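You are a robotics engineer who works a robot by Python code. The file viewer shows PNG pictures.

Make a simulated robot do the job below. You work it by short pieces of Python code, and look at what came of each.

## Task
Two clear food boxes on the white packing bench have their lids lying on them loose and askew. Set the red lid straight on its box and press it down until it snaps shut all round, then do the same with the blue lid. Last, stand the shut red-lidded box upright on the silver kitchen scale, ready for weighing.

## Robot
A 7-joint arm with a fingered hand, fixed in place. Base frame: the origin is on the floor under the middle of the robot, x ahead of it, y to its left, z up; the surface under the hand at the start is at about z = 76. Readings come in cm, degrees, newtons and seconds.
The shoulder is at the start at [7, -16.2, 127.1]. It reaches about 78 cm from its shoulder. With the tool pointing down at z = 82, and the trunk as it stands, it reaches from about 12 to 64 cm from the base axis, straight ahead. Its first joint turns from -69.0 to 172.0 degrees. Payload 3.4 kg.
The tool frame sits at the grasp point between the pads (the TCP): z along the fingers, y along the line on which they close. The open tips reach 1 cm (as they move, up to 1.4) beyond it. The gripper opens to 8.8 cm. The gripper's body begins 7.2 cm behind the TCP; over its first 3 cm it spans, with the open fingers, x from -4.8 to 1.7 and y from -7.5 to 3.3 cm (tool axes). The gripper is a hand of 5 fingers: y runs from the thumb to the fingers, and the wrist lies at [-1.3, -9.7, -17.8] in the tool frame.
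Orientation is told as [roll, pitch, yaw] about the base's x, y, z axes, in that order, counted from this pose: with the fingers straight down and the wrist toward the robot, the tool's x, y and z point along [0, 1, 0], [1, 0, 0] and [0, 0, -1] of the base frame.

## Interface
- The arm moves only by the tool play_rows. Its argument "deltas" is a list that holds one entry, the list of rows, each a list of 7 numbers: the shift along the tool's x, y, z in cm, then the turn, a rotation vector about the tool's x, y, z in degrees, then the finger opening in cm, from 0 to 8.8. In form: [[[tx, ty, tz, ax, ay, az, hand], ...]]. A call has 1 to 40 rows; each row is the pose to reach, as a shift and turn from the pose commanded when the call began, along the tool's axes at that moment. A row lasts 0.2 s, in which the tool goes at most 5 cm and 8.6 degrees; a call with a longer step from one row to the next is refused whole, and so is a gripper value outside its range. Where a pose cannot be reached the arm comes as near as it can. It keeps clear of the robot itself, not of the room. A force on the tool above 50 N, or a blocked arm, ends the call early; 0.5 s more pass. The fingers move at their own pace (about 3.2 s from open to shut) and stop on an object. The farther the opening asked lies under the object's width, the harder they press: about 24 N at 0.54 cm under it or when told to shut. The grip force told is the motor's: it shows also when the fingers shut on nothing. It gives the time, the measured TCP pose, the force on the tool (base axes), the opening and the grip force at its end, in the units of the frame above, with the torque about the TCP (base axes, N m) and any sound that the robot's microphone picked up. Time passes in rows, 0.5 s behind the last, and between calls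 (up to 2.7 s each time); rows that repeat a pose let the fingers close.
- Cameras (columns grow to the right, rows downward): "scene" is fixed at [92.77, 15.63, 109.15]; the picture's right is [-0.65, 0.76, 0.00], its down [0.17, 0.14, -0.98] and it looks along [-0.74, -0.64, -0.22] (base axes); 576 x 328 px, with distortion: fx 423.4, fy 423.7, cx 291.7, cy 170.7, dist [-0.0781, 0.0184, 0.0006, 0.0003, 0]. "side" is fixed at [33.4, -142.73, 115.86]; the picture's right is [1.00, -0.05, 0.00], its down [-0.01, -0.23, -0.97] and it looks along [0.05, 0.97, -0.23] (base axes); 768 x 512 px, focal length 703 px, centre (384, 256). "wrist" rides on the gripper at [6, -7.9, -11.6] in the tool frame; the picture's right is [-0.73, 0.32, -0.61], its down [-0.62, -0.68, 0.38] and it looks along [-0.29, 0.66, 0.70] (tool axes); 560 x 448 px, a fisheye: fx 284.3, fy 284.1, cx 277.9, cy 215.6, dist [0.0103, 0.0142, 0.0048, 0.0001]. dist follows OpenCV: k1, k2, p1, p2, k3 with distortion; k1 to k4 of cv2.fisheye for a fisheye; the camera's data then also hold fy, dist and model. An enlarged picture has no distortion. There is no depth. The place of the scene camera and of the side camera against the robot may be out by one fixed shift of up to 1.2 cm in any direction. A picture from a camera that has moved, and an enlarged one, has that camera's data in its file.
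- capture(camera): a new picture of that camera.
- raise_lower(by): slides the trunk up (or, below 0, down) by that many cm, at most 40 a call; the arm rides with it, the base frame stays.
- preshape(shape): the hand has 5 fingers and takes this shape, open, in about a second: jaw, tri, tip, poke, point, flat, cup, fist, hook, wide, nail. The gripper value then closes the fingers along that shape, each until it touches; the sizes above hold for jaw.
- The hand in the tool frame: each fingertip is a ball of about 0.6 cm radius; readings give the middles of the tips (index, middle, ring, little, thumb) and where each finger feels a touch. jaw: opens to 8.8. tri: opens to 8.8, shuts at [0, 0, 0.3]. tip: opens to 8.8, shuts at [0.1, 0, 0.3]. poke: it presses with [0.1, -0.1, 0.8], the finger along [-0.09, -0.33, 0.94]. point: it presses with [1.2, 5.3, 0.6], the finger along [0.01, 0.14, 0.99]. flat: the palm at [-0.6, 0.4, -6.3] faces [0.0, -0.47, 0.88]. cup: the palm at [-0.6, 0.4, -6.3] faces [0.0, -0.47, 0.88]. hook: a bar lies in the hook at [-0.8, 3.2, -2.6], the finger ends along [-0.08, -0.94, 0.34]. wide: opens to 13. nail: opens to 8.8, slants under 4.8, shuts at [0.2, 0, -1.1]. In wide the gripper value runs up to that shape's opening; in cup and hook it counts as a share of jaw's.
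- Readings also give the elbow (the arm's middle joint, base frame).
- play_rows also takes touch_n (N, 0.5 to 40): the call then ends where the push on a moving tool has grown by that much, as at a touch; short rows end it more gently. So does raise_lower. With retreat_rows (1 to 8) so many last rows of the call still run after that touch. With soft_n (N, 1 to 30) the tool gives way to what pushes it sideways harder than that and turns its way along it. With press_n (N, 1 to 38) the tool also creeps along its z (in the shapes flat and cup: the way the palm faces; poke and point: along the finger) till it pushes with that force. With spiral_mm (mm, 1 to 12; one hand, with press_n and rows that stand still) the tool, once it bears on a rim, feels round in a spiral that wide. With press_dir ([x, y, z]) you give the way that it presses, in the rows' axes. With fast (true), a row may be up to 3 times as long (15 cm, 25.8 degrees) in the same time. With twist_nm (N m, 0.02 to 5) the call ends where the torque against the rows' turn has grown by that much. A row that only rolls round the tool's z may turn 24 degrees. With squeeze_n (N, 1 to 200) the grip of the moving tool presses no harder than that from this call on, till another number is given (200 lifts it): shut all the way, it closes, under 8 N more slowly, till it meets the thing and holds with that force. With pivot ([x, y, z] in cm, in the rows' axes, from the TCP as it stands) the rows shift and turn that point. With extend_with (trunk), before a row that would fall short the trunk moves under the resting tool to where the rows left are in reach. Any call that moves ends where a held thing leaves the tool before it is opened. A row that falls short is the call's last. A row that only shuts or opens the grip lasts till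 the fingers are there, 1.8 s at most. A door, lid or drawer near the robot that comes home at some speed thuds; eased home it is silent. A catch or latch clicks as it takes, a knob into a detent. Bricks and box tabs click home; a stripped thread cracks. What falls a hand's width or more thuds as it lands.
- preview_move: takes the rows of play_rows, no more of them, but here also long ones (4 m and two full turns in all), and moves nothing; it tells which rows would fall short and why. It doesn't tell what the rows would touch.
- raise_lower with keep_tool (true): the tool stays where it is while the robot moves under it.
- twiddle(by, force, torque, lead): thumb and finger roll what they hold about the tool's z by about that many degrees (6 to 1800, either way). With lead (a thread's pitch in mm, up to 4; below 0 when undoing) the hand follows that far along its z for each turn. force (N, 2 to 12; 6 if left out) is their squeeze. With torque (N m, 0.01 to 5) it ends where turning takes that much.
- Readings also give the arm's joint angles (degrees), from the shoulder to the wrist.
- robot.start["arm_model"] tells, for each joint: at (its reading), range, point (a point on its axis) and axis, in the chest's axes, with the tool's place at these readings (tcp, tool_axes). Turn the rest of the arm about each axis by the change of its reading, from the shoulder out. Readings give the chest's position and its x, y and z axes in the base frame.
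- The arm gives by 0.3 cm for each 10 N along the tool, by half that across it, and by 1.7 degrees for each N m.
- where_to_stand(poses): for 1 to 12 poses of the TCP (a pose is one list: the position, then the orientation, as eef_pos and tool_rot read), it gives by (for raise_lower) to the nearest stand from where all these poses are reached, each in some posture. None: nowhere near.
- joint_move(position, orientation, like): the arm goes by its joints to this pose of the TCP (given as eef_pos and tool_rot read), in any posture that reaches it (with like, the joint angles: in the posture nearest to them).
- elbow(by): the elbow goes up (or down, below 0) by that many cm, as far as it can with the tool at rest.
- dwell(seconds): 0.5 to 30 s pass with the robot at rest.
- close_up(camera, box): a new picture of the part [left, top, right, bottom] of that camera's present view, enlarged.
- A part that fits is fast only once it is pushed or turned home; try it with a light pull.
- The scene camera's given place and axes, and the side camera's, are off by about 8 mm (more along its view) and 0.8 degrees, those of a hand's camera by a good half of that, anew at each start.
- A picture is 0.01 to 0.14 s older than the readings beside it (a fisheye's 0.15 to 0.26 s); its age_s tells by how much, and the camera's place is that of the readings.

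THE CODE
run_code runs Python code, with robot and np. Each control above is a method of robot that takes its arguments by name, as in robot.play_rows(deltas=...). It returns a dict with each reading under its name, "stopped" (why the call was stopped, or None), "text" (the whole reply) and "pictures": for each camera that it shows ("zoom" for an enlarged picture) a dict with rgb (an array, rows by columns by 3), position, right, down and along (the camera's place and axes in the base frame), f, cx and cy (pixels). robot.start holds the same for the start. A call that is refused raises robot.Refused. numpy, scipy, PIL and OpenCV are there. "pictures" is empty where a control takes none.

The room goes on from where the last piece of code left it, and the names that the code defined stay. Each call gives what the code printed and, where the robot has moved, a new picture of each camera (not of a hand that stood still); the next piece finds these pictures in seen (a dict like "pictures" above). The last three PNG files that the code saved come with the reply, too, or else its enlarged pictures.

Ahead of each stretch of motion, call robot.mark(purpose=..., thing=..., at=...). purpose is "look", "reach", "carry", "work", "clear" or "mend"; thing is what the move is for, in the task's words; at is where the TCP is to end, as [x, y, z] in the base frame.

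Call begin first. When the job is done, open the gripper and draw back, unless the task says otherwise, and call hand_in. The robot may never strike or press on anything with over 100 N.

Request:
begin()

```text
The code runs in /workdir/runs/start0.
time: 0.0
eef_pos: [25.53, -35.8, 101.96]
tool_rot: [0.1, 0.0, -0.1]
ft_force: [-0.7, -0.2, 0.6]
wrist_torque: [0.0, -0.03, 0.04]
opening: 8.76
grasp_force: 0.0
shape: jaw
fingertips: [[0.55, 4.86, 0.16], [-0.87, 5.0, 0.26], [-2.27, 4.97, 0.05], [-3.58, 4.88, -1.61], [-0.03, -5.1, 0.09]]
joint angles: [-20.5, 136.3, -58.3, 143.7, 126.2, 40.3, -17.4]
elbow: [15.92, -39.41, 146.02]
trunk travel left (down, up): [-75.7, 18.3]
chest position: [-0.07, -0.29, 127.1]
chest axes: [[1.0, -0.0002, 0.0001], [0.0002, 1.0, 0.0022], [-0.0001, -0.0022, 1.0]]
at 0 s; pictures: scene, wrist, side
```

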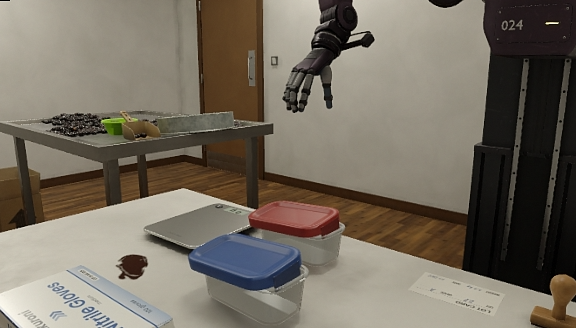

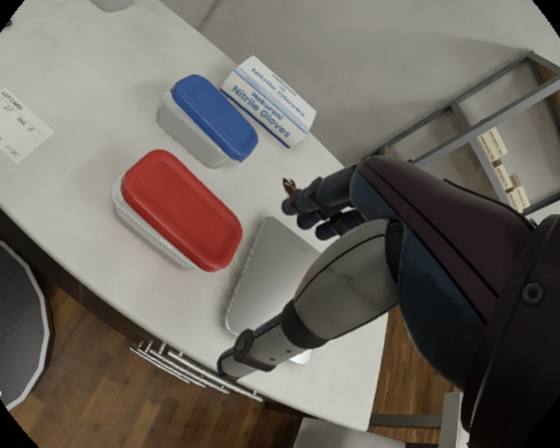

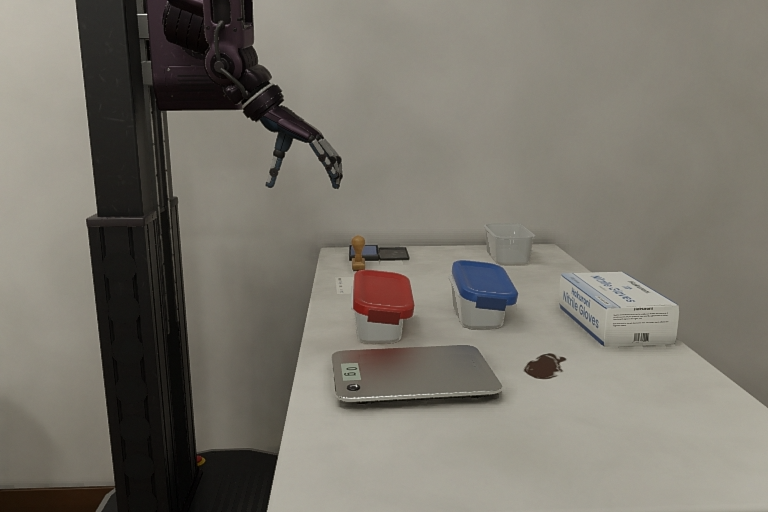

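```python
from PIL import Image
import cv2
print(robot.start.keys())
for k,v in robot.start['pictures'].items():
    print(k,{a:(b if a!='rgb' else b.shape) for a,b in v.items()})
print(robot.start['arm_model'])
Z={}
def zoom(cam,box,name):
    r=robot.close_up(camera=cam,box=box)
    p=r['pictures']['zoom']; Z[name]=p
    Image.fromarray(p['rgb']).save(name+'.png')
    print(name,{a:(b if a!='rgb' else b.shape) for a,b in p.items()})
    return p
zoom('scene',[235,185,355,275],'sc_red')
zoom('scene',[180,225,320,328],'sc_blue')
zoom('side',[335,245,535,355],'si_both')
```

```text
dict_keys(['stopped', 'text', 'time', 'eef_pos', 'tool_rot', 'ft_force', 'wrist_torque', 'opening', 'grasp_force', 'shape', 'fingertips', 'joint angles', 'elbow', 'trunk travel left (down, up)', 'chest position', 'chest axes', 'pictures', 'arm_model'])
scene {'position': array([ 92.77,  15.63, 109.15]), 'right': array([-0.6518,  0.7584,  0.    ]), 'down': array([ 0.1675,  0.144 , -0.9753]), 'along': array([-0.7396, -0.6357, -0.2209]), 'f': 423.4, 'cx': 291.7, 'cy': 170.7, 'fy': 423.7, 'dist': array([-0.0781,  0.0184,  0.0006,  0.0003,  0.    ]), 'model': 'radial', 'age_s': 0.105, 'rgb': (328, 576, 3)}
wrist {'position': array([ 17.6 , -29.91, 113.66]), 'right': array([ 0.3218, -0.728 ,  0.6053]), 'down': array([-0.6818, -0.6218, -0.3854]), 'along': array([ 0.657 , -0.2887, -0.6964]), 'f': 284.3, 'cx': 277.9, 'cy': 215.6, 'fy': 284.1, 'dist': array([0.0103, 0.0142, 0.0048, 0.0001]), 'model': 'fisheye', 'age_s': 0.226, 'rgb': (448, 560, 3)}
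side {'position': array([  33.4 , -142.73,  115.86]), 'right': array([ 0.9989, -0.0467,  0.    ]), 'down': array([-0.0107, -0.2279, -0.9736]), 'along': array([ 0.0455,  0.9726, -0.2282]), 'f': 703.4, 'cx': 384.0, 'cy': 256.0, 'age_s': 0.098, 'rgb': (512, 768, 3)}
{'at': [-20.46, 136.26, -58.28, 143.68, 126.22, 40.27, -17.41], 'range': [[-66.0, 170.0], [-23.0, 147.0], [-147.0, 147.0], [2.0, 144.0], [-164.0, 164.0], [-81.0, 81.0], [-172.0, 172.0]], 'point': [[7.01, -9.23, 0.02], [7.01, -15.89, 0.03], [9.35, -22.28, 6.32], [15.64, -38.95, 18.9], [16.44, -39.94, 10.17], [15.85, -36.55, -7.25], [19.15, -36.56, -11.64]], 'axis': [[0.0, -1.0, 0.0022], [-0.9369, 0.0008, 0.3496], [0.2526, -0.6898, 0.6785], [0.924, 0.38, 0.0423], [-0.0336, 0.1909, -0.981], [-0.2386, -0.9547, -0.1776], [0.6017, -0.0018, -0.7987]], 'slides': [False, False, False, False, False, False, False], 'tcp': [25.53, -35.33, -25.03], 'tool_axes': [[-0.0003, 1.0, -0.0025], [1.0, 0.0003, -0.0002], [-0.0002, -0.0025, -1.0]]}
sc_red {'position': array([ 92.77,  15.63, 109.15]), 'right': array([-0.6518,  0.7584,  0.    ]), 'down': array([ 0.1675,  0.144 , -0.9753]), 'along': array([-0.7396, -0.6357, -0.2209]), 'f': 1526.7, 'cx': 275.9, 'cy': -51.6, 'age_s': 0.105, 'rgb': (326, 576, 3)}
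sc_blue {'position': array([ 92.77,  15.63, 109.15]), 'right': array([-0.6518,  0.7584,  0.    ]), 'down': array([ 0.1675,  0.144 , -0.9753]), 'along': array([-0.7396, -0.6357, -0.2209]), 'f': 1312.1, 'cx': 419.5, 'cy': -168.4, 'age_s': 0.105, 'rgb': (326, 576, 3)}
si_both {'position': array([  33.4 , -142.73,  115.86]), 'right': array([ 0.9989, -0.0467,  0.    ]), 'down': array([-0.0107, -0.2279, -0.9736]), 'along': array([ 0.0455,  0.9726, -0.2282]), 'f': 2700.9, 'cx': 188.2, 'cy': 87.0, 'age_s': 0.098, 'rgb': (512, 768, 3)}
at 0 s; pictures: sc_red.png, sc_blue.png, si_both.png
```

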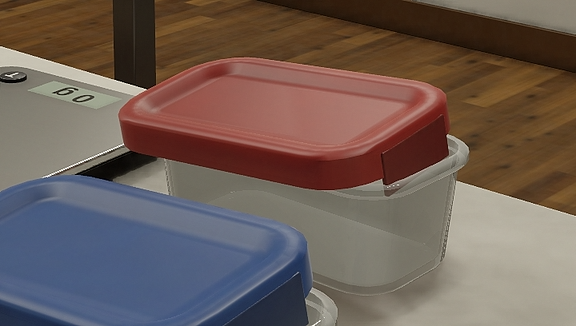

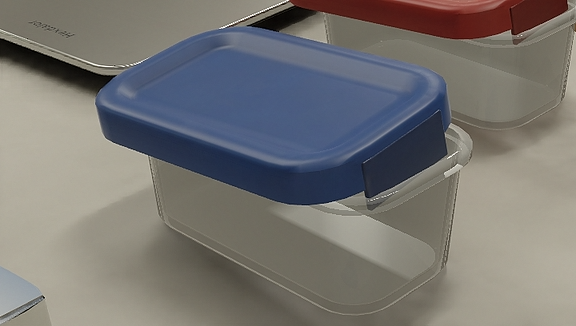

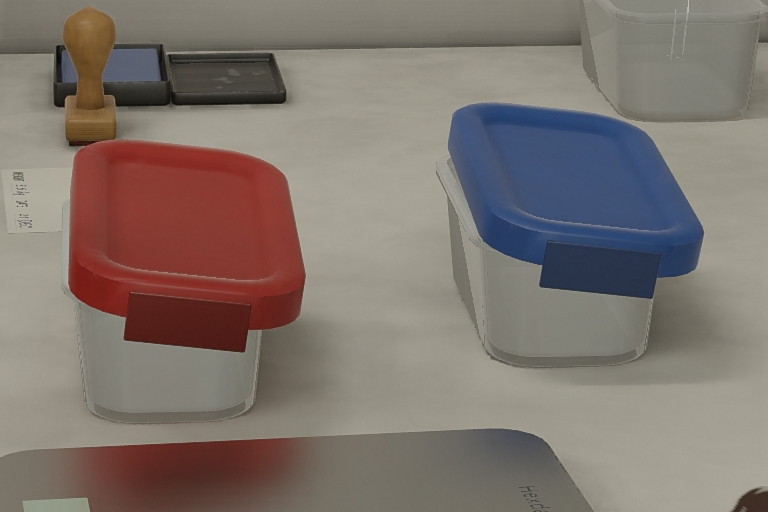

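```python
zoom('wrist',[95,135,265,285],'wr_red')
zoom('wrist',[145,60,275,180],'wr_blue')
zoom('side',[325,262,445,352],'si_red')
```

```text
wr_red {'position': array([ 17.6 , -29.91, 113.66]), 'right': array([ 0.3218, -0.728 ,  0.6053]), 'down': array([-0.6818, -0.6218, -0.3854]), 'along': array([ 0.657 , -0.2887, -0.6964]), 'f': 777.6, 'cx': 595.2, 'cy': 298.9, 'age_s': 0.226, 'rgb': (560, 560, 3)}
wr_blue {'position': array([ 17.6 , -29.91, 113.66]), 'right': array([ 0.3218, -0.728 ,  0.6053]), 'down': array([-0.6818, -0.6218, -0.3854]), 'along': array([ 0.657 , -0.2887, -0.6964]), 'f': 1015.8, 'cx': 570.2, 'cy': 678.0, 'age_s': 0.226, 'rgb': (560, 560, 3)}
si_red {'position': array([  33.4 , -142.73,  115.86]), 'right': array([ 0.9989, -0.0467,  0.    ]), 'down': array([-0.0107, -0.2279, -0.9736]), 'along': array([ 0.0455,  0.9726, -0.2282]), 'f': 4001.3, 'cx': 378.3, 'cy': -34.1, 'age_s': 0.098, 'rgb': (512, 768, 3)}
at 0 s; pictures: wr_red.png, wr_blue.png, si_red.png
```

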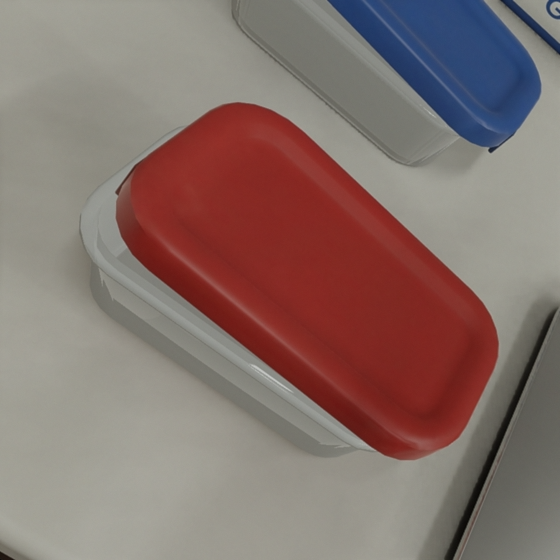

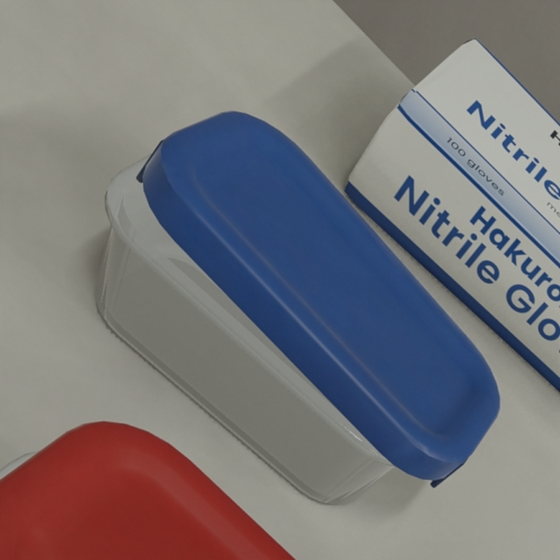

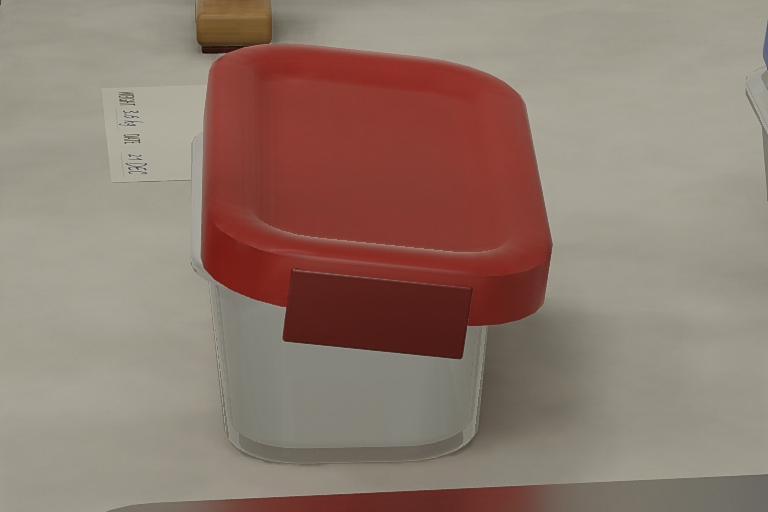

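```python
zoom('side',[425,250,545,340],'si_blue')
zoom('side',[320,300,520,420],'si_scale')
zoom('side',[220,70,380,200],'si_hand')
```

```text
si_blue {'position': array([  33.4 , -142.73,  115.86]), 'right': array([ 0.9989, -0.0467,  0.    ]), 'down': array([-0.0107, -0.2279, -0.9736]), 'along': array([ 0.0455,  0.9726, -0.2282]), 'f': 4001.3, 'cx': -190.6, 'cy': 34.1, 'age_s': 0.098, 'rgb': (512, 768, 3)}
si_scale {'position': array([  33.4 , -142.73,  115.86]), 'right': array([ 0.9989, -0.0467,  0.    ]), 'down': array([-0.0107, -0.2279, -0.9736]), 'along': array([ 0.0455,  0.9726, -0.2282]), 'f': 2700.9, 'cx': 245.8, 'cy': -143.4, 'age_s': 0.098, 'rgb': (512, 768, 3)}
si_hand {'position': array([  33.4 , -142.73,  115.86]), 'right': array([ 0.9989, -0.0467,  0.    ]), 'down': array([-0.0107, -0.2279, -0.9736]), 'along': array([ 0.0455,  0.9726, -0.2282]), 'f': 2770.1, 'cx': 714.8, 'cy': 732.6, 'age_s': 0.098, 'rgb': (512, 768, 3)}
at 0 s; pictures: si_blue.png, si_scale.png, si_hand.png
```

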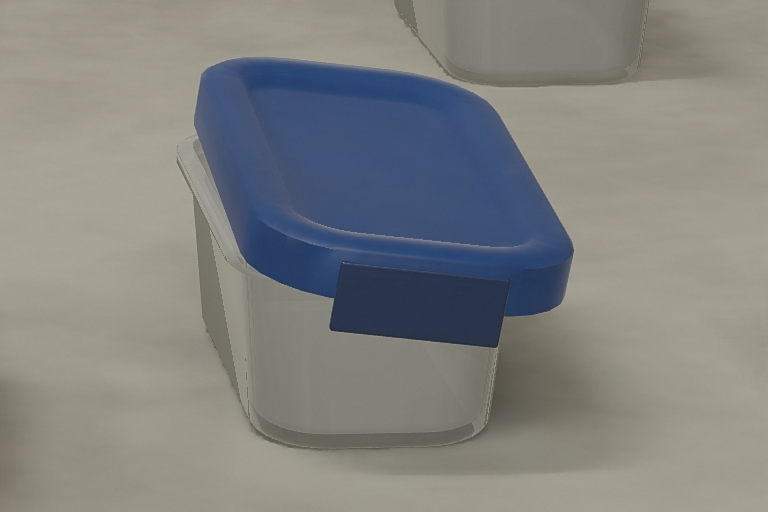

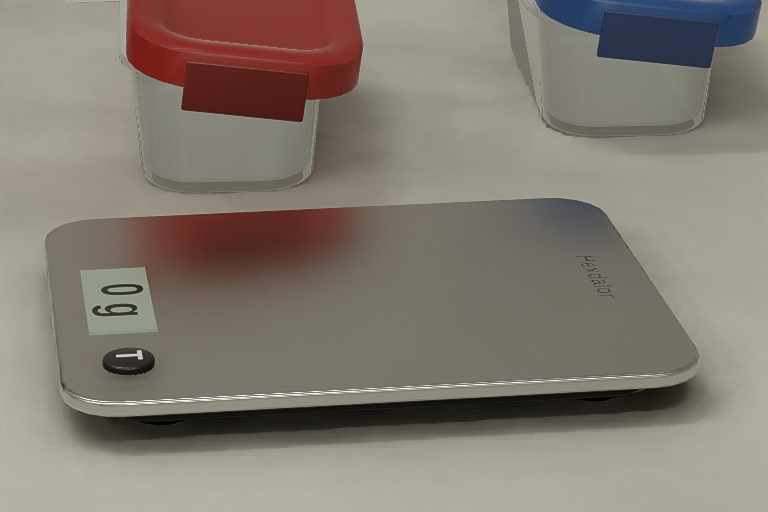

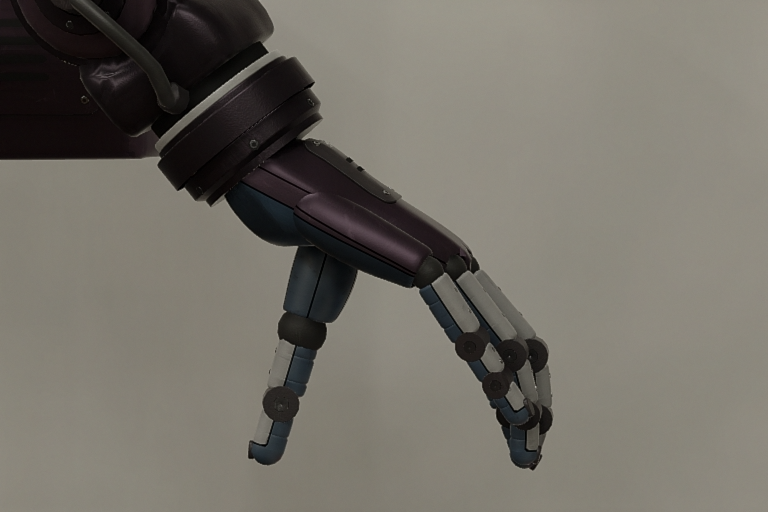

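```python
zoom('scene',[265,50,365,120],'sc_hand')
zoom('scene',[135,190,275,260],'sc_scale')
zoom('scene',[400,255,520,325],'sc_card')
```

```text
sc_hand {'position': array([ 92.77,  15.63, 109.15]), 'right': array([-0.6518,  0.7584,  0.    ]), 'down': array([ 0.1675,  0.144 , -0.9753]), 'along': array([-0.7396, -0.6357, -0.2209]), 'f': 1947.0, 'cx': 179.7, 'cy': 559.6, 'age_s': 0.105, 'rgb': (326, 576, 3)}
sc_scale {'position': array([ 92.77,  15.63, 109.15]), 'right': array([-0.6518,  0.7584,  0.    ]), 'down': array([ 0.1675,  0.144 , -0.9753]), 'along': array([-0.7396, -0.6357, -0.2209]), 'f': 1714.8, 'cx': 643.7, 'cy': -59.1, 'age_s': 0.105, 'rgb': (326, 576, 3)}
sc_card {'position': array([ 92.77,  15.63, 109.15]), 'right': array([-0.6518,  0.7584,  0.    ]), 'down': array([ 0.1675,  0.144 , -0.9753]), 'along': array([-0.7396, -0.6357, -0.2209]), 'f': 1866.4, 'cx': -471.5, 'cy': -374.4, 'age_s': 0.105, 'rgb': (326, 576, 3)}
at 0 s; pictures: sc_hand.png, sc_scale.png, sc_card.png
```

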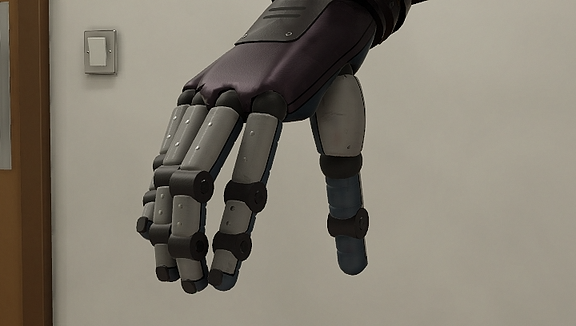

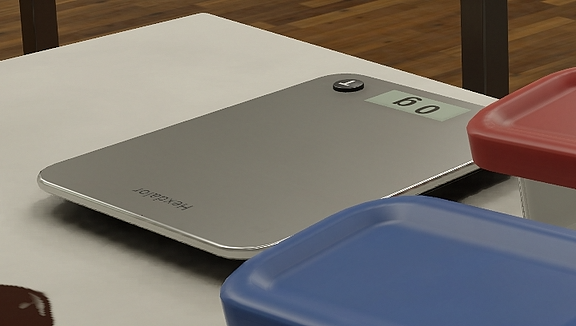

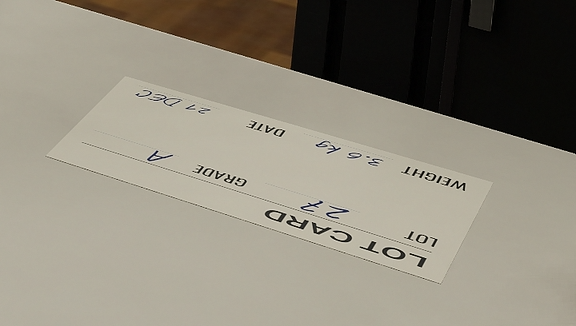

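```python
zoom('wrist',[0,75,90,175],'wr_card')
zoom('wrist',[210,45,330,160],'wr_glove')
zoom('wrist',[210,170,350,380],'wr_scale')
```

```text
wr_card {'position': array([ 17.6 , -29.91, 113.66]), 'right': array([ 0.3218, -0.728 ,  0.6053]), 'down': array([-0.6818, -0.6218, -0.3854]), 'along': array([ 0.657 , -0.2887, -0.6964]), 'f': 694.4, 'cx': 1098.4, 'cy': 616.1, 'age_s': 0.226, 'rgb': (560, 560, 3)}
wr_glove {'position': array([ 17.6 , -29.91, 113.66]), 'right': array([ 0.3218, -0.728 ,  0.6053]), 'down': array([-0.6818, -0.6218, -0.3854]), 'along': array([ 0.657 , -0.2887, -0.6964]), 'f': 1129.2, 'cx': 317.1, 'cy': 783.8, 'age_s': 0.226, 'rgb': (560, 560, 3)}
wr_scale {'position': array([ 17.6 , -29.91, 113.66]), 'right': array([ 0.3218, -0.728 ,  0.6053]), 'down': array([-0.6818, -0.6218, -0.3854]), 'along': array([ 0.657 , -0.2887, -0.6964]), 'f': 675.0, 'cx': 273.8, 'cy': 111.4, 'age_s': 0.226, 'rgb': (560, 560, 3)}
at 0 s; pictures: wr_card.png, wr_glove.png, wr_scale.png
```

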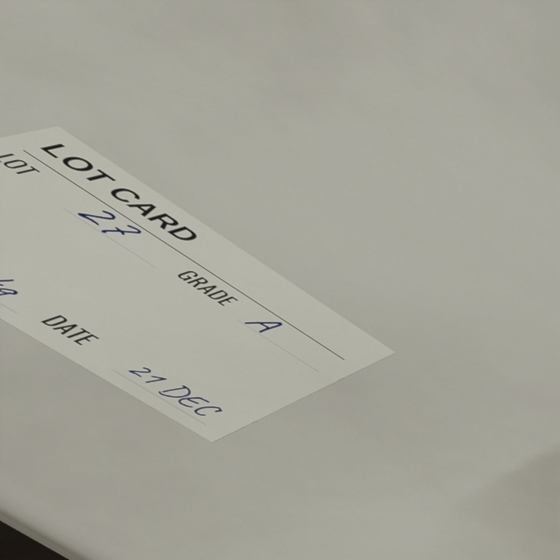

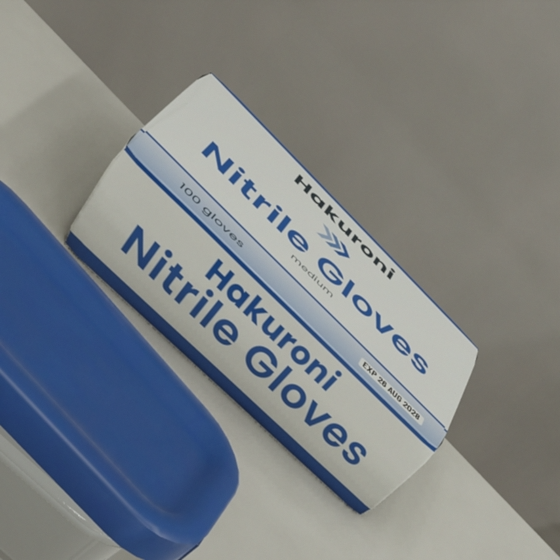

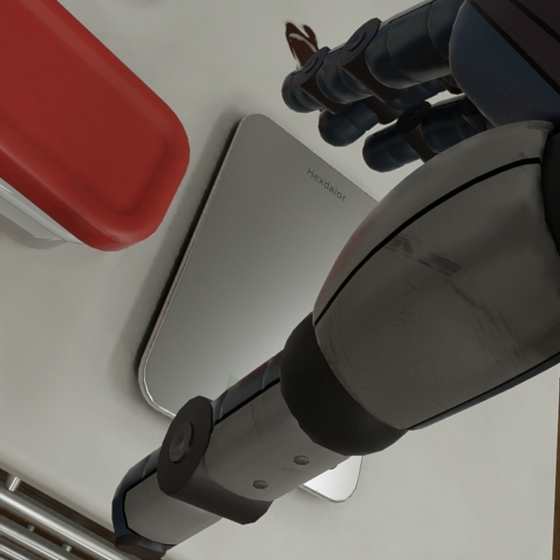

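```python
zoom('scene',[40,240,190,328],'sc_glove')
zoom('side',[510,260,690,385],'si_glove')
zoom('side',[310,230,430,310],'si_card')
```

```text
sc_glove {'position': array([ 92.77,  15.63, 109.15]), 'right': array([-0.6518,  0.7584,  0.    ]), 'down': array([ 0.1675,  0.144 , -0.9753]), 'along': array([-0.7396, -0.6357, -0.2209]), 'f': 1482.2, 'cx': 924.3, 'cy': -243.9, 'age_s': 0.105, 'rgb': (326, 576, 3)}
si_glove {'position': array([  33.4 , -142.73,  115.86]), 'right': array([ 0.9989, -0.0467,  0.    ]), 'down': array([-0.0107, -0.2279, -0.9736]), 'along': array([ 0.0455,  0.9726, -0.2282]), 'f': 2880.9, 'cx': -500.7, 'cy': -16.4, 'age_s': 0.098, 'rgb': (512, 768, 3)}
si_card {'position': array([  33.4 , -142.73,  115.86]), 'right': array([ 0.9989, -0.0467,  0.    ]), 'down': array([-0.0107, -0.2279, -0.9736]), 'along': array([ 0.0455,  0.9726, -0.2282]), 'f': 4501.5, 'cx': 473.6, 'cy': 166.4, 'age_s': 0.098, 'rgb': (512, 768, 3)}
at 0 s; pictures: sc_glove.png, si_glove.png, si_card.png
```

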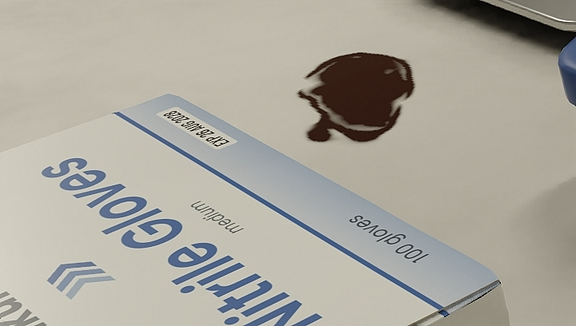

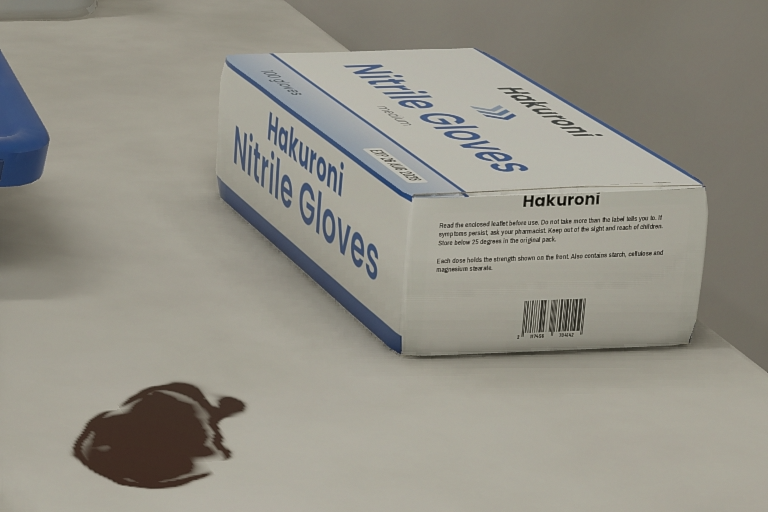

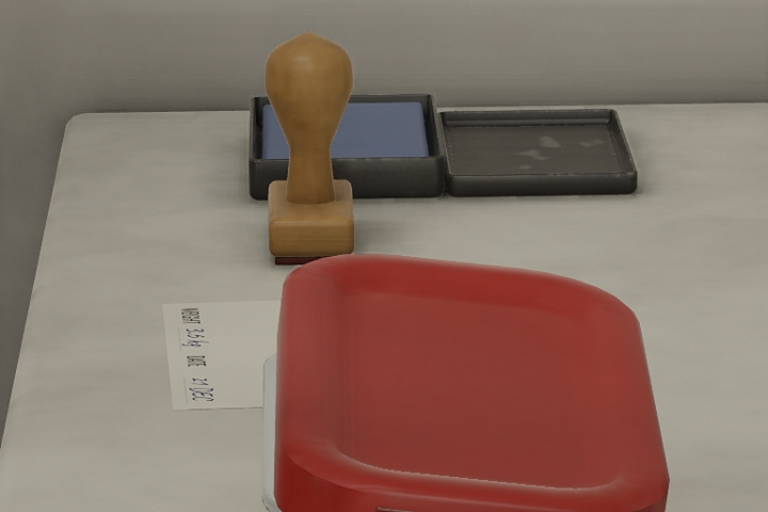

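```python
from scipy.spatial.transform import Rotation as Rot
from scipy.optimize import least_squares
np.set_printoptions(precision=2,suppress=True,linewidth=150)
R0=np.array([[0,1,0],[1,0,0],[0,0,-1.]]).T
def Rtool(rpy): return Rot.from_euler('xyz',rpy,degrees=True).as_matrix()@R0
def rpy_of(R): return Rot.from_matrix(R@R0.T).as_euler('xyz',degrees=True)
S=robot.start
for n,p in Z.items():
    p['cam']={'sc':'scene','si':'side','wr':'wrist'}[n[:2]]
CAL={'scene':np.zeros(6),'side':np.zeros(6),'wrist':np.zeros(6)}
def campose(p,cal=None):
    cal=cal or CAL
    c=cal[p['cam']]
    M=np.array([p['right'],p['down'],p['along']]).T
    u,_,vt=np.linalg.svd(M); M=u@vt
    return p['position']+M@c[:3], M@Rot.from_rotvec(np.radians(c[3:])).as_matrix()
def proj(p,X,cal=None):
    o,M=campose(p,cal); q=(np.atleast_2d(X)-o)@M
    return np.c_[p['cx']+p['f']*q[:,0]/q[:,2],p['cy']+p['f']*q[:,1]/q[:,2]]
def ray(p,uv,cal=None):
    o,M=campose(p,cal); d=M@np.array([(uv[0]-p['cx'])/p['f'],(uv[1]-p['cy'])/p['f'],1]); return o,d/np.linalg.norm(d)
def tri(obs,cal=None):
    A=np.zeros((3,3));b=np.zeros(3)
    for n,uv in obs.items():
        o,d=ray(Z[n],uv,cal); P=np.eye(3)-np.outer(d,d);A+=P;b+=P@o
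    return np.linalg.solve(A,b)
def onz(n,uv,z):
    o,d=ray(Z[n],uv); return o+d*(z-o[2])/d[2]
L={
'cA':{'sc_card':(125,76),'wr_card':(212,442),'si_card':(173,410)},
'cB':{'sc_card':(493,182),'si_card':(163,304)},
'cC':{'sc_card':(46,156),'wr_card':(395,352)},
'cD':{'sc_card':(440,283),'wr_card':(59,126)},
'g1':{'sc_glove':(114,112),'wr_glove':(446,430),'si_glove':(467,195)},
'g2':{'sc_glove':(447,313),'wr_glove':(140,129),'si_glove':(272,54)},
'g3':{'sc_glove':(196,127),'wr_glove':(391,392),'si_glove':(396,166)},
'g4':{'sc_glove':(217,217),'wr_glove':(312,277),'si_glove':(395,118)},
'g5':{'sc_glove':(388,238),'wr_glove':(211,216),'si_glove':(281,82)},
'g6':{'wr_glove':(361,514),'si_glove':(402,354)},
'g7':{'wr_glove':(478,349),'si_glove':(705,185)},
'g8':{'wr_glove':(211,73),'si_glove':(474,48)},
'st':{'sc_glove':(318,134),'si_glove':(231,405)},
'T':{'sc_scale':(348,84),'si_scale':(128,358)},
'hex':{'sc_scale':(163,199),'wr_scale':(327,185),'si_scale':(596,277)},
'd1':{'sc_scale':(364,100),'si_scale':(157,331)},
'd2':{'sc_scale':(394,91),'si_scale':(89,335)},
'd3':{'sc_scale':(471,110),'si_scale':(80,270)},
'd4':{'sc_scale':(441,121),'si_scale':(146,267)},
}
def tips(r): return np.array(r['eef_pos'])+np.array(r['fingertips'])@Rtool(r['tool_rot']).T
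T0=tips(S)
K=[('si_hand',T0[4],(266,450),3),('sc_hand',T0[4],(352,261),2),('sc_hand',T0[0],(223,277),2),('sc_hand',T0[1],(194,280),2),('si_hand',T0[2],(524,452),4),
   ('wr_scale',T0[0],(301,92),5),('wr_scale',T0[1],(339,127),5),('wr_scale',T0[2],(383,152),5)]
for n,X,uv,s in K: print(n,proj(Z[n],X),uv)
for k,o in L.items():
    X=tri(o); print(k,X,[ (proj(Z[n],X)[0]-uv).round(0) for n,uv in o.items()])
ONT=['cA','cB','cC','cD','st']
def bundle():
    global CAL,LP,ZT
    names=list(L)
    x0=np.r_[CAL['scene'],CAL['side'],CAL['wrist'],76,np.concatenate([tri(L[k]) for k in names])]
    def res(x):
        cal={'scene':x[:6],'side':x[6:12],'wrist':x[12:18]};r=[]
        r+=list(x[:6]/[.8,.8,1,.5,.5,.5])+list(x[6:12]/[.8,.8,1,.5,.5,.5])+list(x[12:18]/[.3,.3,.35,.3,.3,.3])
        r.append((x[18]-76)/0.7)
        P=x[19:].reshape(-1,3)
        for k,X in zip(names,P):
            for n,uv in L[k].items(): r+=list((proj(Z[n],X,cal)[0]-uv)/1.5)
            if k in ONT: r.append((X[2]-x[18])/0.04)
        for n,X,uv,s in K: r+=list((proj(Z[n],X,cal)[0]-uv)/s)
        return np.array(r)
    s=least_squares(res,x0,loss='soft_l1',f_scale=2)
    x=s.x;CAL={'scene':x[:6],'side':x[6:12],'wrist':x[12:18]};ZT=x[18]
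    LP=dict(zip(names,x[19:].reshape(-1,3)))
    sd=np.sqrt(np.diag(np.linalg.inv(s.jac.T@s.jac)))
    print(CAL,ZT,s.cost,'sd',sd[:22])
    for k,X in LP.items(): print(k,X,[ (proj(Z[n],X)[0]-uv).round(0) for n,uv in L[k].items()])
    for n,X,uv,s in K: print(n,proj(Z[n],X)[0]-uv)
bundle()
```

```text
si_hand [[248.24 456.9 ]] (266, 450)
sc_hand [[360.01 284.1 ]] (352, 261)
sc_hand [[229.93 301.75]] (223, 277)
sc_hand [[201.36 302.41]] (194, 280)
si_hand [[508.96 462.13]] (524, 452)
wr_scale [[304.6   80.83]] (301, 92)
wr_scale [[340.19 111.55]] (339, 127)
wr_scale [[379.63 140.4 ]] (383, 152)
cA [29.55 -9.03 77.11] [array([8., 9.]), array([34., -5.]), array([-27.,  -7.])]
cB [29.66  3.18 77.33] [array([-5.,  9.]), array([-5., -9.])]
cC [36.3  -8.81 77.14] [array([12., -2.]), array([13.,  5.])]
cD [35.68  3.67 77.16] [array([12., -4.]), array([15.,  9.])]
g1 [ 73.83 -41.08  83.22] [array([-4., 15.]), array([15., -8.]), array([-18.,   6.])]
g2 [ 72.85 -20.04  83.27] [array([-6., 19.]), array([16., -9.]), array([-18.,   5.])]
g3 [ 72.41 -37.37  83.28] [array([-4., 15.]), array([15., -8.]), array([-18.,   6.])]
g4 [ 74.76 -30.57  83.26] [array([-6., 16.]), array([14., -8.]), array([-18.,   5.])]
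g5 [ 71.77 -25.06  83.31] [array([-4., 16.]), array([15., -9.]), array([-17.,   5.])]
g6 [ 72.19 -40.81  76.46] [array([  8., -10.]), array([-12.,  15.])]
g7 [ 83.7  -40.29  82.82] [array([  8., -10.]), array([-9., 17.])]
g8 [ 82.82 -19.34  82.85] [array([  7., -11.]), array([-7., 13.])]
st [ 64.03 -46.01  77.33] [array([-9.,  3.]), array([-11.,  -3.])]
T [ 33.06 -58.37  79.24] [array([-6.,  6.]), array([-10., -10.])]
hex [ 49.61 -51.56  78.62] [array([-0., 13.]), array([10., -6.]), array([-21.,   2.])]
d1 [ 34.07 -55.79  79.08] [array([-6.,  6.]), array([-10., -10.])]
d2 [ 31.76 -55.89  79.02] [array([-5.,  6.]), array([ -9., -10.])]
d3 [ 31.38 -49.99  79.06] [array([-6.,  7.]), array([ -8., -10.])]
d4 [ 33.76 -49.84  79.07] [array([-6.,  7.]), array([ -9., -10.])]
{'scene': array([-0.02,  0.6 , -0.75, -0.34,  0.24, -0.16]), 'side': array([-0.21,  0.16, -0.17, -0.15, -0.25,  0.38]), 'wrist': array([-0.04, -0.22,  0.55,  0.24,  0.38, -0.21])} 76.3066852720715 8.331396476481126 sd [0.31 0.31 0.53 0.2  0.21 0.1  0.41 0.26 0.65 0.14 0.21 0.16 0.1  0.1  0.16 0.23 0.15 0.19 0.18 0.14 0.2  0.18]
cA [29.5  -8.63 76.3 ] [array([ 0., -0.]), array([-0.,  1.]), array([ 0., -0.])]
cB [28.88  3.98 76.31] [array([-0.,  0.]), array([-0.,  0.])]
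cC [37.08 -8.23 76.3 ] [array([ 0., -0.]), array([ 0., -0.])]
cD [36.46  4.35 76.32] [array([0., 0.]), array([0., 0.])]
g1 [ 73.96 -40.78  82.67] [array([0., 0.]), array([0., 0.]), array([ 0., -0.])]
g2 [ 72.91 -19.8   82.68] [array([-1.,  0.]), array([ 1., -0.]), array([-2.,  0.])]
g3 [ 72.53 -37.09  82.72] [array([0., 0.]), array([ 0., -0.]), array([-0., -0.])]
g4 [ 74.88 -30.29  82.69] [array([-0., -0.]), array([-0.,  0.]), array([-0., -0.])]
g5 [ 71.87 -24.81  82.72] [array([ 0., -1.]), array([-0., -0.]), array([1., 1.])]
g6 [ 71.88 -40.8   76.38] [array([-0.,  0.]), array([ 0., -0.])]
g7 [ 83.36 -40.21  82.69] [array([ 0., -0.]), array([-0.,  0.])]
g8 [ 82.27 -19.53  82.71] [array([-0.,  0.]), array([ 0., -0.])]
st [ 63.97 -45.37  76.31] [array([ 1., -0.]), array([1., 0.])]
T [ 32.66 -57.94  78.25] [array([ 0., -0.]), array([0., 0.])]
hex [ 49.7  -51.29  78.04] [array([-1., -0.]), array([-1., -0.]), array([-1., -0.])]
d1 [ 33.67 -55.36  78.09] [array([-0.,  0.]), array([-0., -0.])]
d2 [ 31.32 -55.47  78.05] [array([ 0., -0.]), array([0., 0.])]
d3 [ 30.91 -49.59  78.09] [array([ 0., -0.]), array([0., 0.])]
d4 [ 33.33 -49.44  78.09] [array([-0.,  0.]), array([-0., -0.])]
si_hand [-1.26 -0.7 ]
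sc_hand [-0.41  0.98]
sc_hand [-0.48  1.  ]
sc_hand [ 0.18 -1.31]
si_hand [0.97 0.65]
wr_scale [ 1.76 -0.54]
wr_scale [ 0.19 -4.02]
wr_scale [-3.39  0.71]
at 0 s; pictures: none, as the robot has not moved
```

```python
def mask(p,col):
    im=cv2.GaussianBlur(p['rgb'],(3,3),0).astype(float)
    r,g,b=im[...,0],im[...,1],im[...,2]
    if col=='red': m=(r-g)/(r+g+10)>0.2
    else: m=(b-r)/(b+r+10)>0.09
    m=cv2.morphologyEx(m.astype(np.uint8),cv2.MORPH_CLOSE,np.ones((3,3)))
    m=cv2.morphologyEx(m,cv2.MORPH_OPEN,np.ones((3,3)))
    cs,_=cv2.findContours(m,cv2.RETR_EXTERNAL,cv2.CHAIN_APPROX_NONE)
    return max(cs,key=cv2.contourArea)[:,0,:].astype(float)
def show(n,curves=(),pts=(),s=2,out=None,gain=1.0):
    im=cv2.resize(np.clip(Z[n]['rgb']*gain,0,255).astype(np.uint8),None,fx=s,fy=s,interpolation=cv2.INTER_CUBIC)
    cols=[(0,255,0),(255,255,0),(0,255,255),(255,0,255),(255,128,0)]
    for i,c in enumerate(curves):
        uv=(proj(Z[n],c)+.5)*s-.5
        cv2.polylines(im,[np.round(uv*16).astype(np.int32)],True,cols[i%5],1,cv2.LINE_AA,4)
    for u,v in pts: cv2.circle(im,(int((u+.5)*s),int((v+.5)*s)),1,(255,255,255),-1)
    if out: Image.fromarray(im).save(out)
    return im
def rr(b,a,r,z,n=8):
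    P=[]
    for k,(sx,sy) in enumerate([(1,1),(-1,1),(-1,-1),(1,-1)]):
        t=np.radians(90*k+np.linspace(0,90,n+1))
        P.append(np.c_[sx*(b-r)+r*np.cos(t),sy*(a-r)+r*np.sin(t),np.full(n+1,z)])
    return np.vstack(P)
def place(P,pose): return P@Rot.from_euler('xyz',pose[3:6],degrees=True).as_matrix().T+pose[:3]
# lid shape: b,a,r,h1,t1,h2,t2,tabw,tabz0,tabz1,tabe
def lidparts(sh):
    b,a,r,h1,t1,h2,t2,w,z0,z1,e=sh
    body=[rr(b,a,r,0),rr(b-t1,a-t1,r-t1,h1),rr(b-t2,a-t2,r-t2,h2)]
    tabs=[np.array([[x,s*y,z] for y in (a+e,a-0.02) for x,z in ((-w,z0),(w,z0),(w,z1),(-w,z1))]) for s in (1,-1)]
    return body,tabs
from scipy.spatial import ConvexHull
def sdh(uv,pts):
    eq=ConvexHull(uv).equations
    return (pts@eq[:,:2].T+eq[:,2]).max(1)
def lidres(pose,sh,C,TC,cal=None):
    body,tabs=lidparts(sh);r=[]
    for n,c in C.items():
        d=np.min([sdh(proj(Z[n],place(P,pose),cal),c) for P in [np.vstack(body)]+tabs],0)
        r+=list((d+0.5)/1.5)
    for n,ti,ci,uv in TC:
        r+=list((proj(Z[n],place(tabs[ti][ci:ci+1],pose),cal)[0]-uv)/0.8)
    return np.array(r)
CR={n:mask(Z[n],'red')[::8] for n in ['sc_red','si_red','wr_red']}
CB={n:mask(Z[n],'blue')[::8] for n in ['sc_blue','si_blue','wr_blue']}
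c=CB['wr_blue']; CB['wr_blue']=c[~((c[:,0]>335)&(c[:,1]<190+(c[:,0]-335)*1.0+12))&(c[:,0]<505)]
TR=[('si_red',1,0,(283,341)),('si_red',1,1,(462,359)),('si_red',1,2,(472,287)),('si_red',1,3,(292,269)),
    ('sc_red',0,2,(383,153)),('sc_red',0,3,(443,114))]
TB=[('si_blue',1,0,(330,330)),('si_blue',1,1,(498,348)),('si_blue',1,2,(509,279)),('si_blue',1,3,(341,262)),
    ('sc_blue',0,2,(364,162)),('sc_blue',0,3,(441,110))]
def fitlid(C,TC,p0,sh0):
    f=lambda x:np.r_[lidres(x[:6],x[6:],C,TC),(x[6:]-sh0)/1.0]
    s=least_squares(f,np.r_[p0,sh0],loss='soft_l1')
    s=least_squares(f,s.x,loss='cauchy')
    print(s.x[:6],s.x[6:],np.median(abs(s.fun)));return s.x[:6],s.x[6:]
sh0=np.array([4.4,7.5,2.2,1.2,.1,1.5,.5,2.2,-.6,1.1,.15])
print(onz('wr_red',(310,280),83),onz('wr_blue',(330,290),83))
PR,SR=fitlid(CR,TR,[38,-32,82,0,5,0],sh0)
PB,SB=fitlid(CB,TB,[54,-24,82,0,5,0],sh0)
def lidcurves(p,sh):
    b,t=lidparts(sh); return [place(x,p) for x in b+[t[0][:4],t[1][:4]]]
for k in ['sc','si','wr']:
    a=show(k+'_red',lidcurves(PR,SR),CR[k+'_red'],s=1.5);b=show(k+'_blue',lidcurves(PB,SB),CB[k+'_blue'],s=1.5)
    Image.fromarray(np.hstack([a,b]) if k!='si' else np.hstack([a[:,200:950],b[:,200:950]])).save('o_'+k+'.png')
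```

```text
[ 36.9  -30.24  83.  ] [ 55.38 -24.64  83.  ]
[ 37.53 -31.01  82.15   5.52   7.29   0.09] [ 4.79  8.4   2.91  1.54 -0.    1.66  0.26  2.46 -0.92  1.2   0.04] 0.3167448527146159
[ 55.43 -25.13  82.14   5.44   7.35  -0.07] [ 4.81  8.4   2.99  1.45 -0.04  1.64  0.1   2.46 -0.92  1.19  0.02] 0.2456297659315775
at 0 s; pictures: o_sc.png, o_si.png, o_wr.png
```

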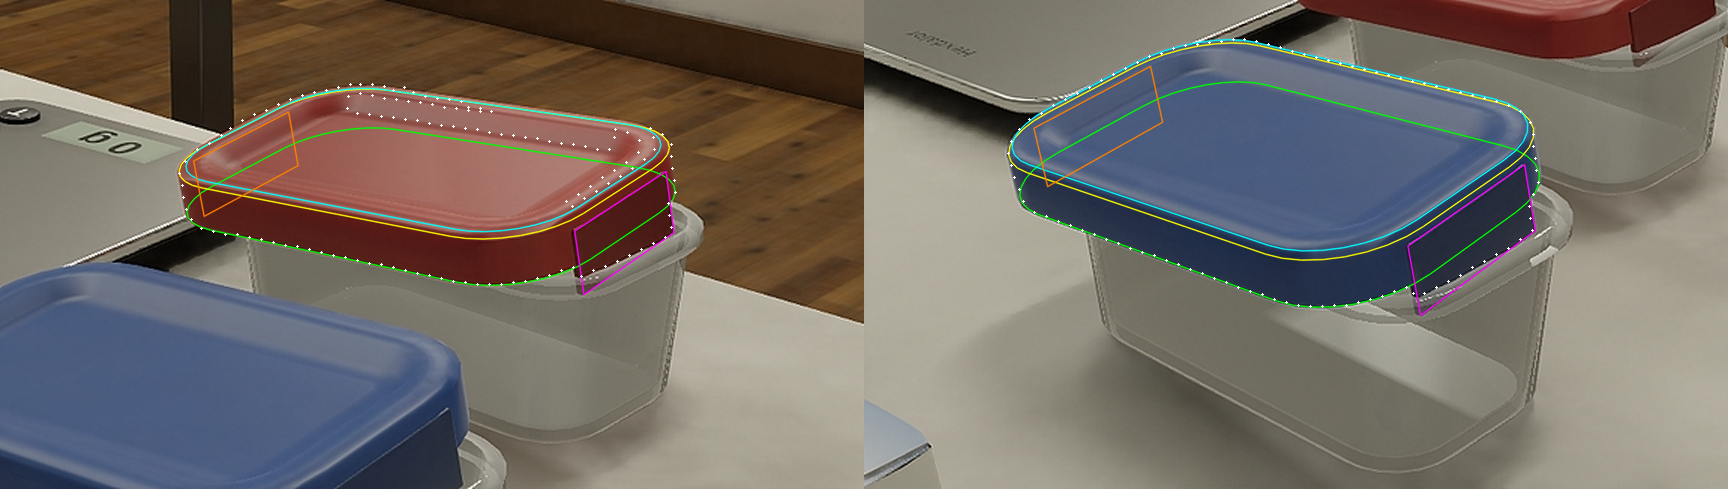

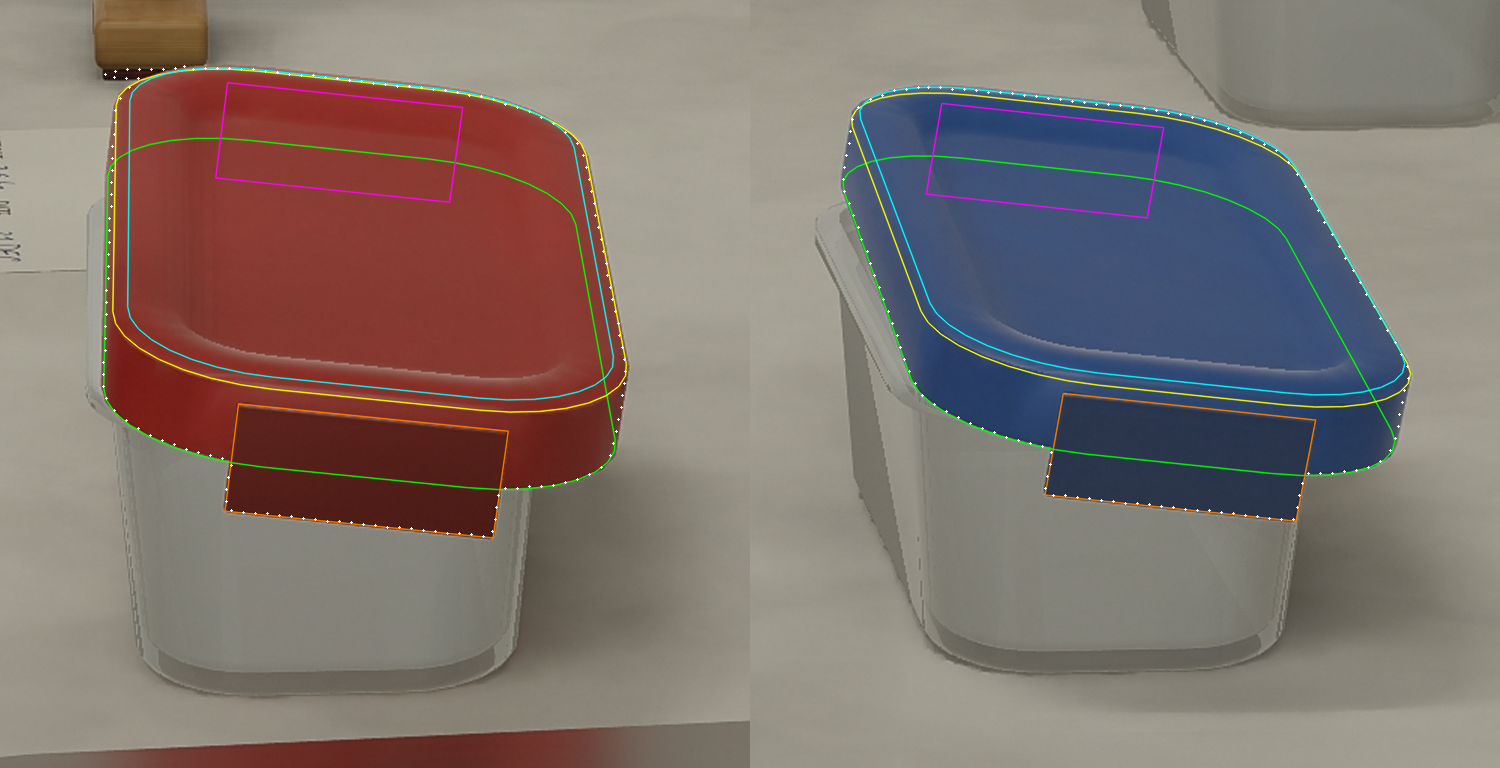

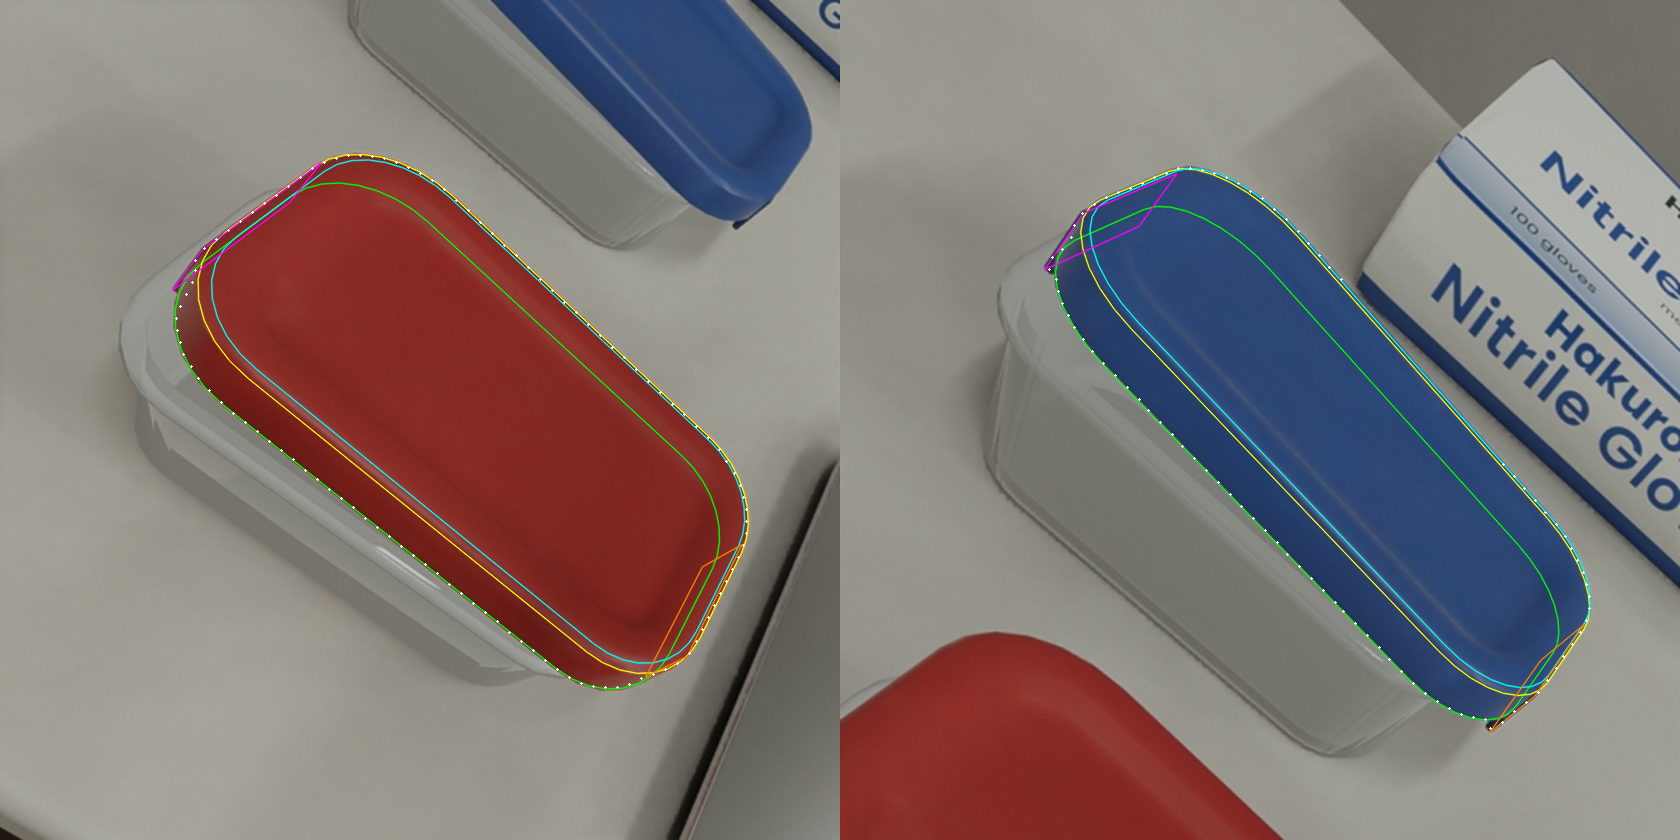

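```python
# box shape: base b,a,r ; wall top b,a,r ; rim b,a,r, z0, z1
def boxparts(sh):
    b0,a0,r0,dw,dr,z0,z1=sh
    return [rr(b0,a0,r0,0),rr(b0+dw,a0+dw,r0+dw,z0)],[rr(b0+dr,a0+dr,r0+dr,z0),rr(b0+dr,a0+dr,r0+dr,z1)]
def bpose(p): return np.array([p[0],p[1],ZT,0,0,p[2]])
def boxres(p,sh,O,cal=None):
    w,rim=boxparts(sh);r=[]
    for n,kind,pts in O:
        P=np.vstack(w if kind=='w' else rim)
        r+=list(sdh(proj(Z[n],place(P,bpose(p)),cal),np.array(pts,float))/1.5)
    return np.array(r)
OR=[('si_red','w',[(211,290),(218,370),(225,435),(245,456),(280,463),(340,463),(400,462),(450,456),(477,432),(484,370),(488,330)]),
    ('si_red','r',[(191,145),(191,200),(191,258),(198,134)]),
    ('sc_red','w',[(165,165),(169,192),(330,290),(365,296),(400,289),(430,272),(444,258),(450,220),(455,185)]),
    ('sc_red','r',[(469,153),(461,141),(451,135),(465,165)]),
    ('wr_red','w',[(90,285),(98,305),(150,344),(200,378),(260,420),(305,451),(325,457),(345,454)]),
    ('wr_red','r',[(80,220),(88,198),(120,171),(160,141),(178,128),(84,245)])]
OB=[('si_blue','w',[(194,200),(198,260),(203,320),(225,375),(250,425),(280,443),(330,448),(400,446),(450,444),(485,428),(494,390),(498,355)]),
    ('si_blue','r',[(177,148),(177,160),(188,138)]),
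    ('sc_blue','w',[(149,160),(154,190),(161,220),(200,247),(250,276),(300,303),(330,313),(360,314),(400,303),(435,284),(447,265),(454,220),(460,175)]),
    ('sc_blue','r',[(473,147),(466,133),(455,124),(470,161)]),
    ('wr_blue','w',[(108,240),(102,275),(97,308),(110,332),(170,384),(240,444),(300,493),(325,504),(350,500),(385,473)]),
    ('wr_blue','r',[(105,197),(112,178),(130,165),(146,157),(107,215)])]
shb0=np.array([3.7,7.3,2,.4,.8,5.4,5.9])
f=lambda x:np.r_[boxres(x[:3],x[6:],OR),boxres(x[3:6],x[6:],OB),(x[6:]-shb0)/1.]
s=least_squares(f,np.r_[36.5,-30,0,54.5,-24,0,shb0],loss='soft_l1')
BR,BB,SX=s.x[:3],s.x[3:6],s.x[6:]
print(BR,BB,SX,np.median(abs(s.fun)),np.sqrt(np.diag(np.linalg.inv(s.jac.T@s.jac))))
def boxcurves(p,sh):
    w,r=boxparts(sh);return [place(x,bpose(p)) for x in w+r]
for k in ['sc','si','wr']:
    a=show(k+'_red',boxcurves(BR,SX),s=1.5,gain=1.3);b=show(k+'_blue',boxcurves(BB,SX),s=1.5,gain=1.3)
    Image.fromarray(np.hstack([a,b]) if k!='si' else np.hstack([a[:,200:950],b[:,200:950]])).save('o_'+k+'.png')
```

```text
[ 36.92 -29.96  -0.15] [ 54.79 -24.04  -0.16] [3.54 7.02 1.8  0.57 0.99 5.37 5.89] 0.5342791255001675 [0.02 0.03 0.24 0.02 0.03 0.24 0.02 0.03 0.08 0.04 0.03 0.09 0.03]
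at 0 s; pictures: o_sc.png, o_si.png, o_wr.png
```

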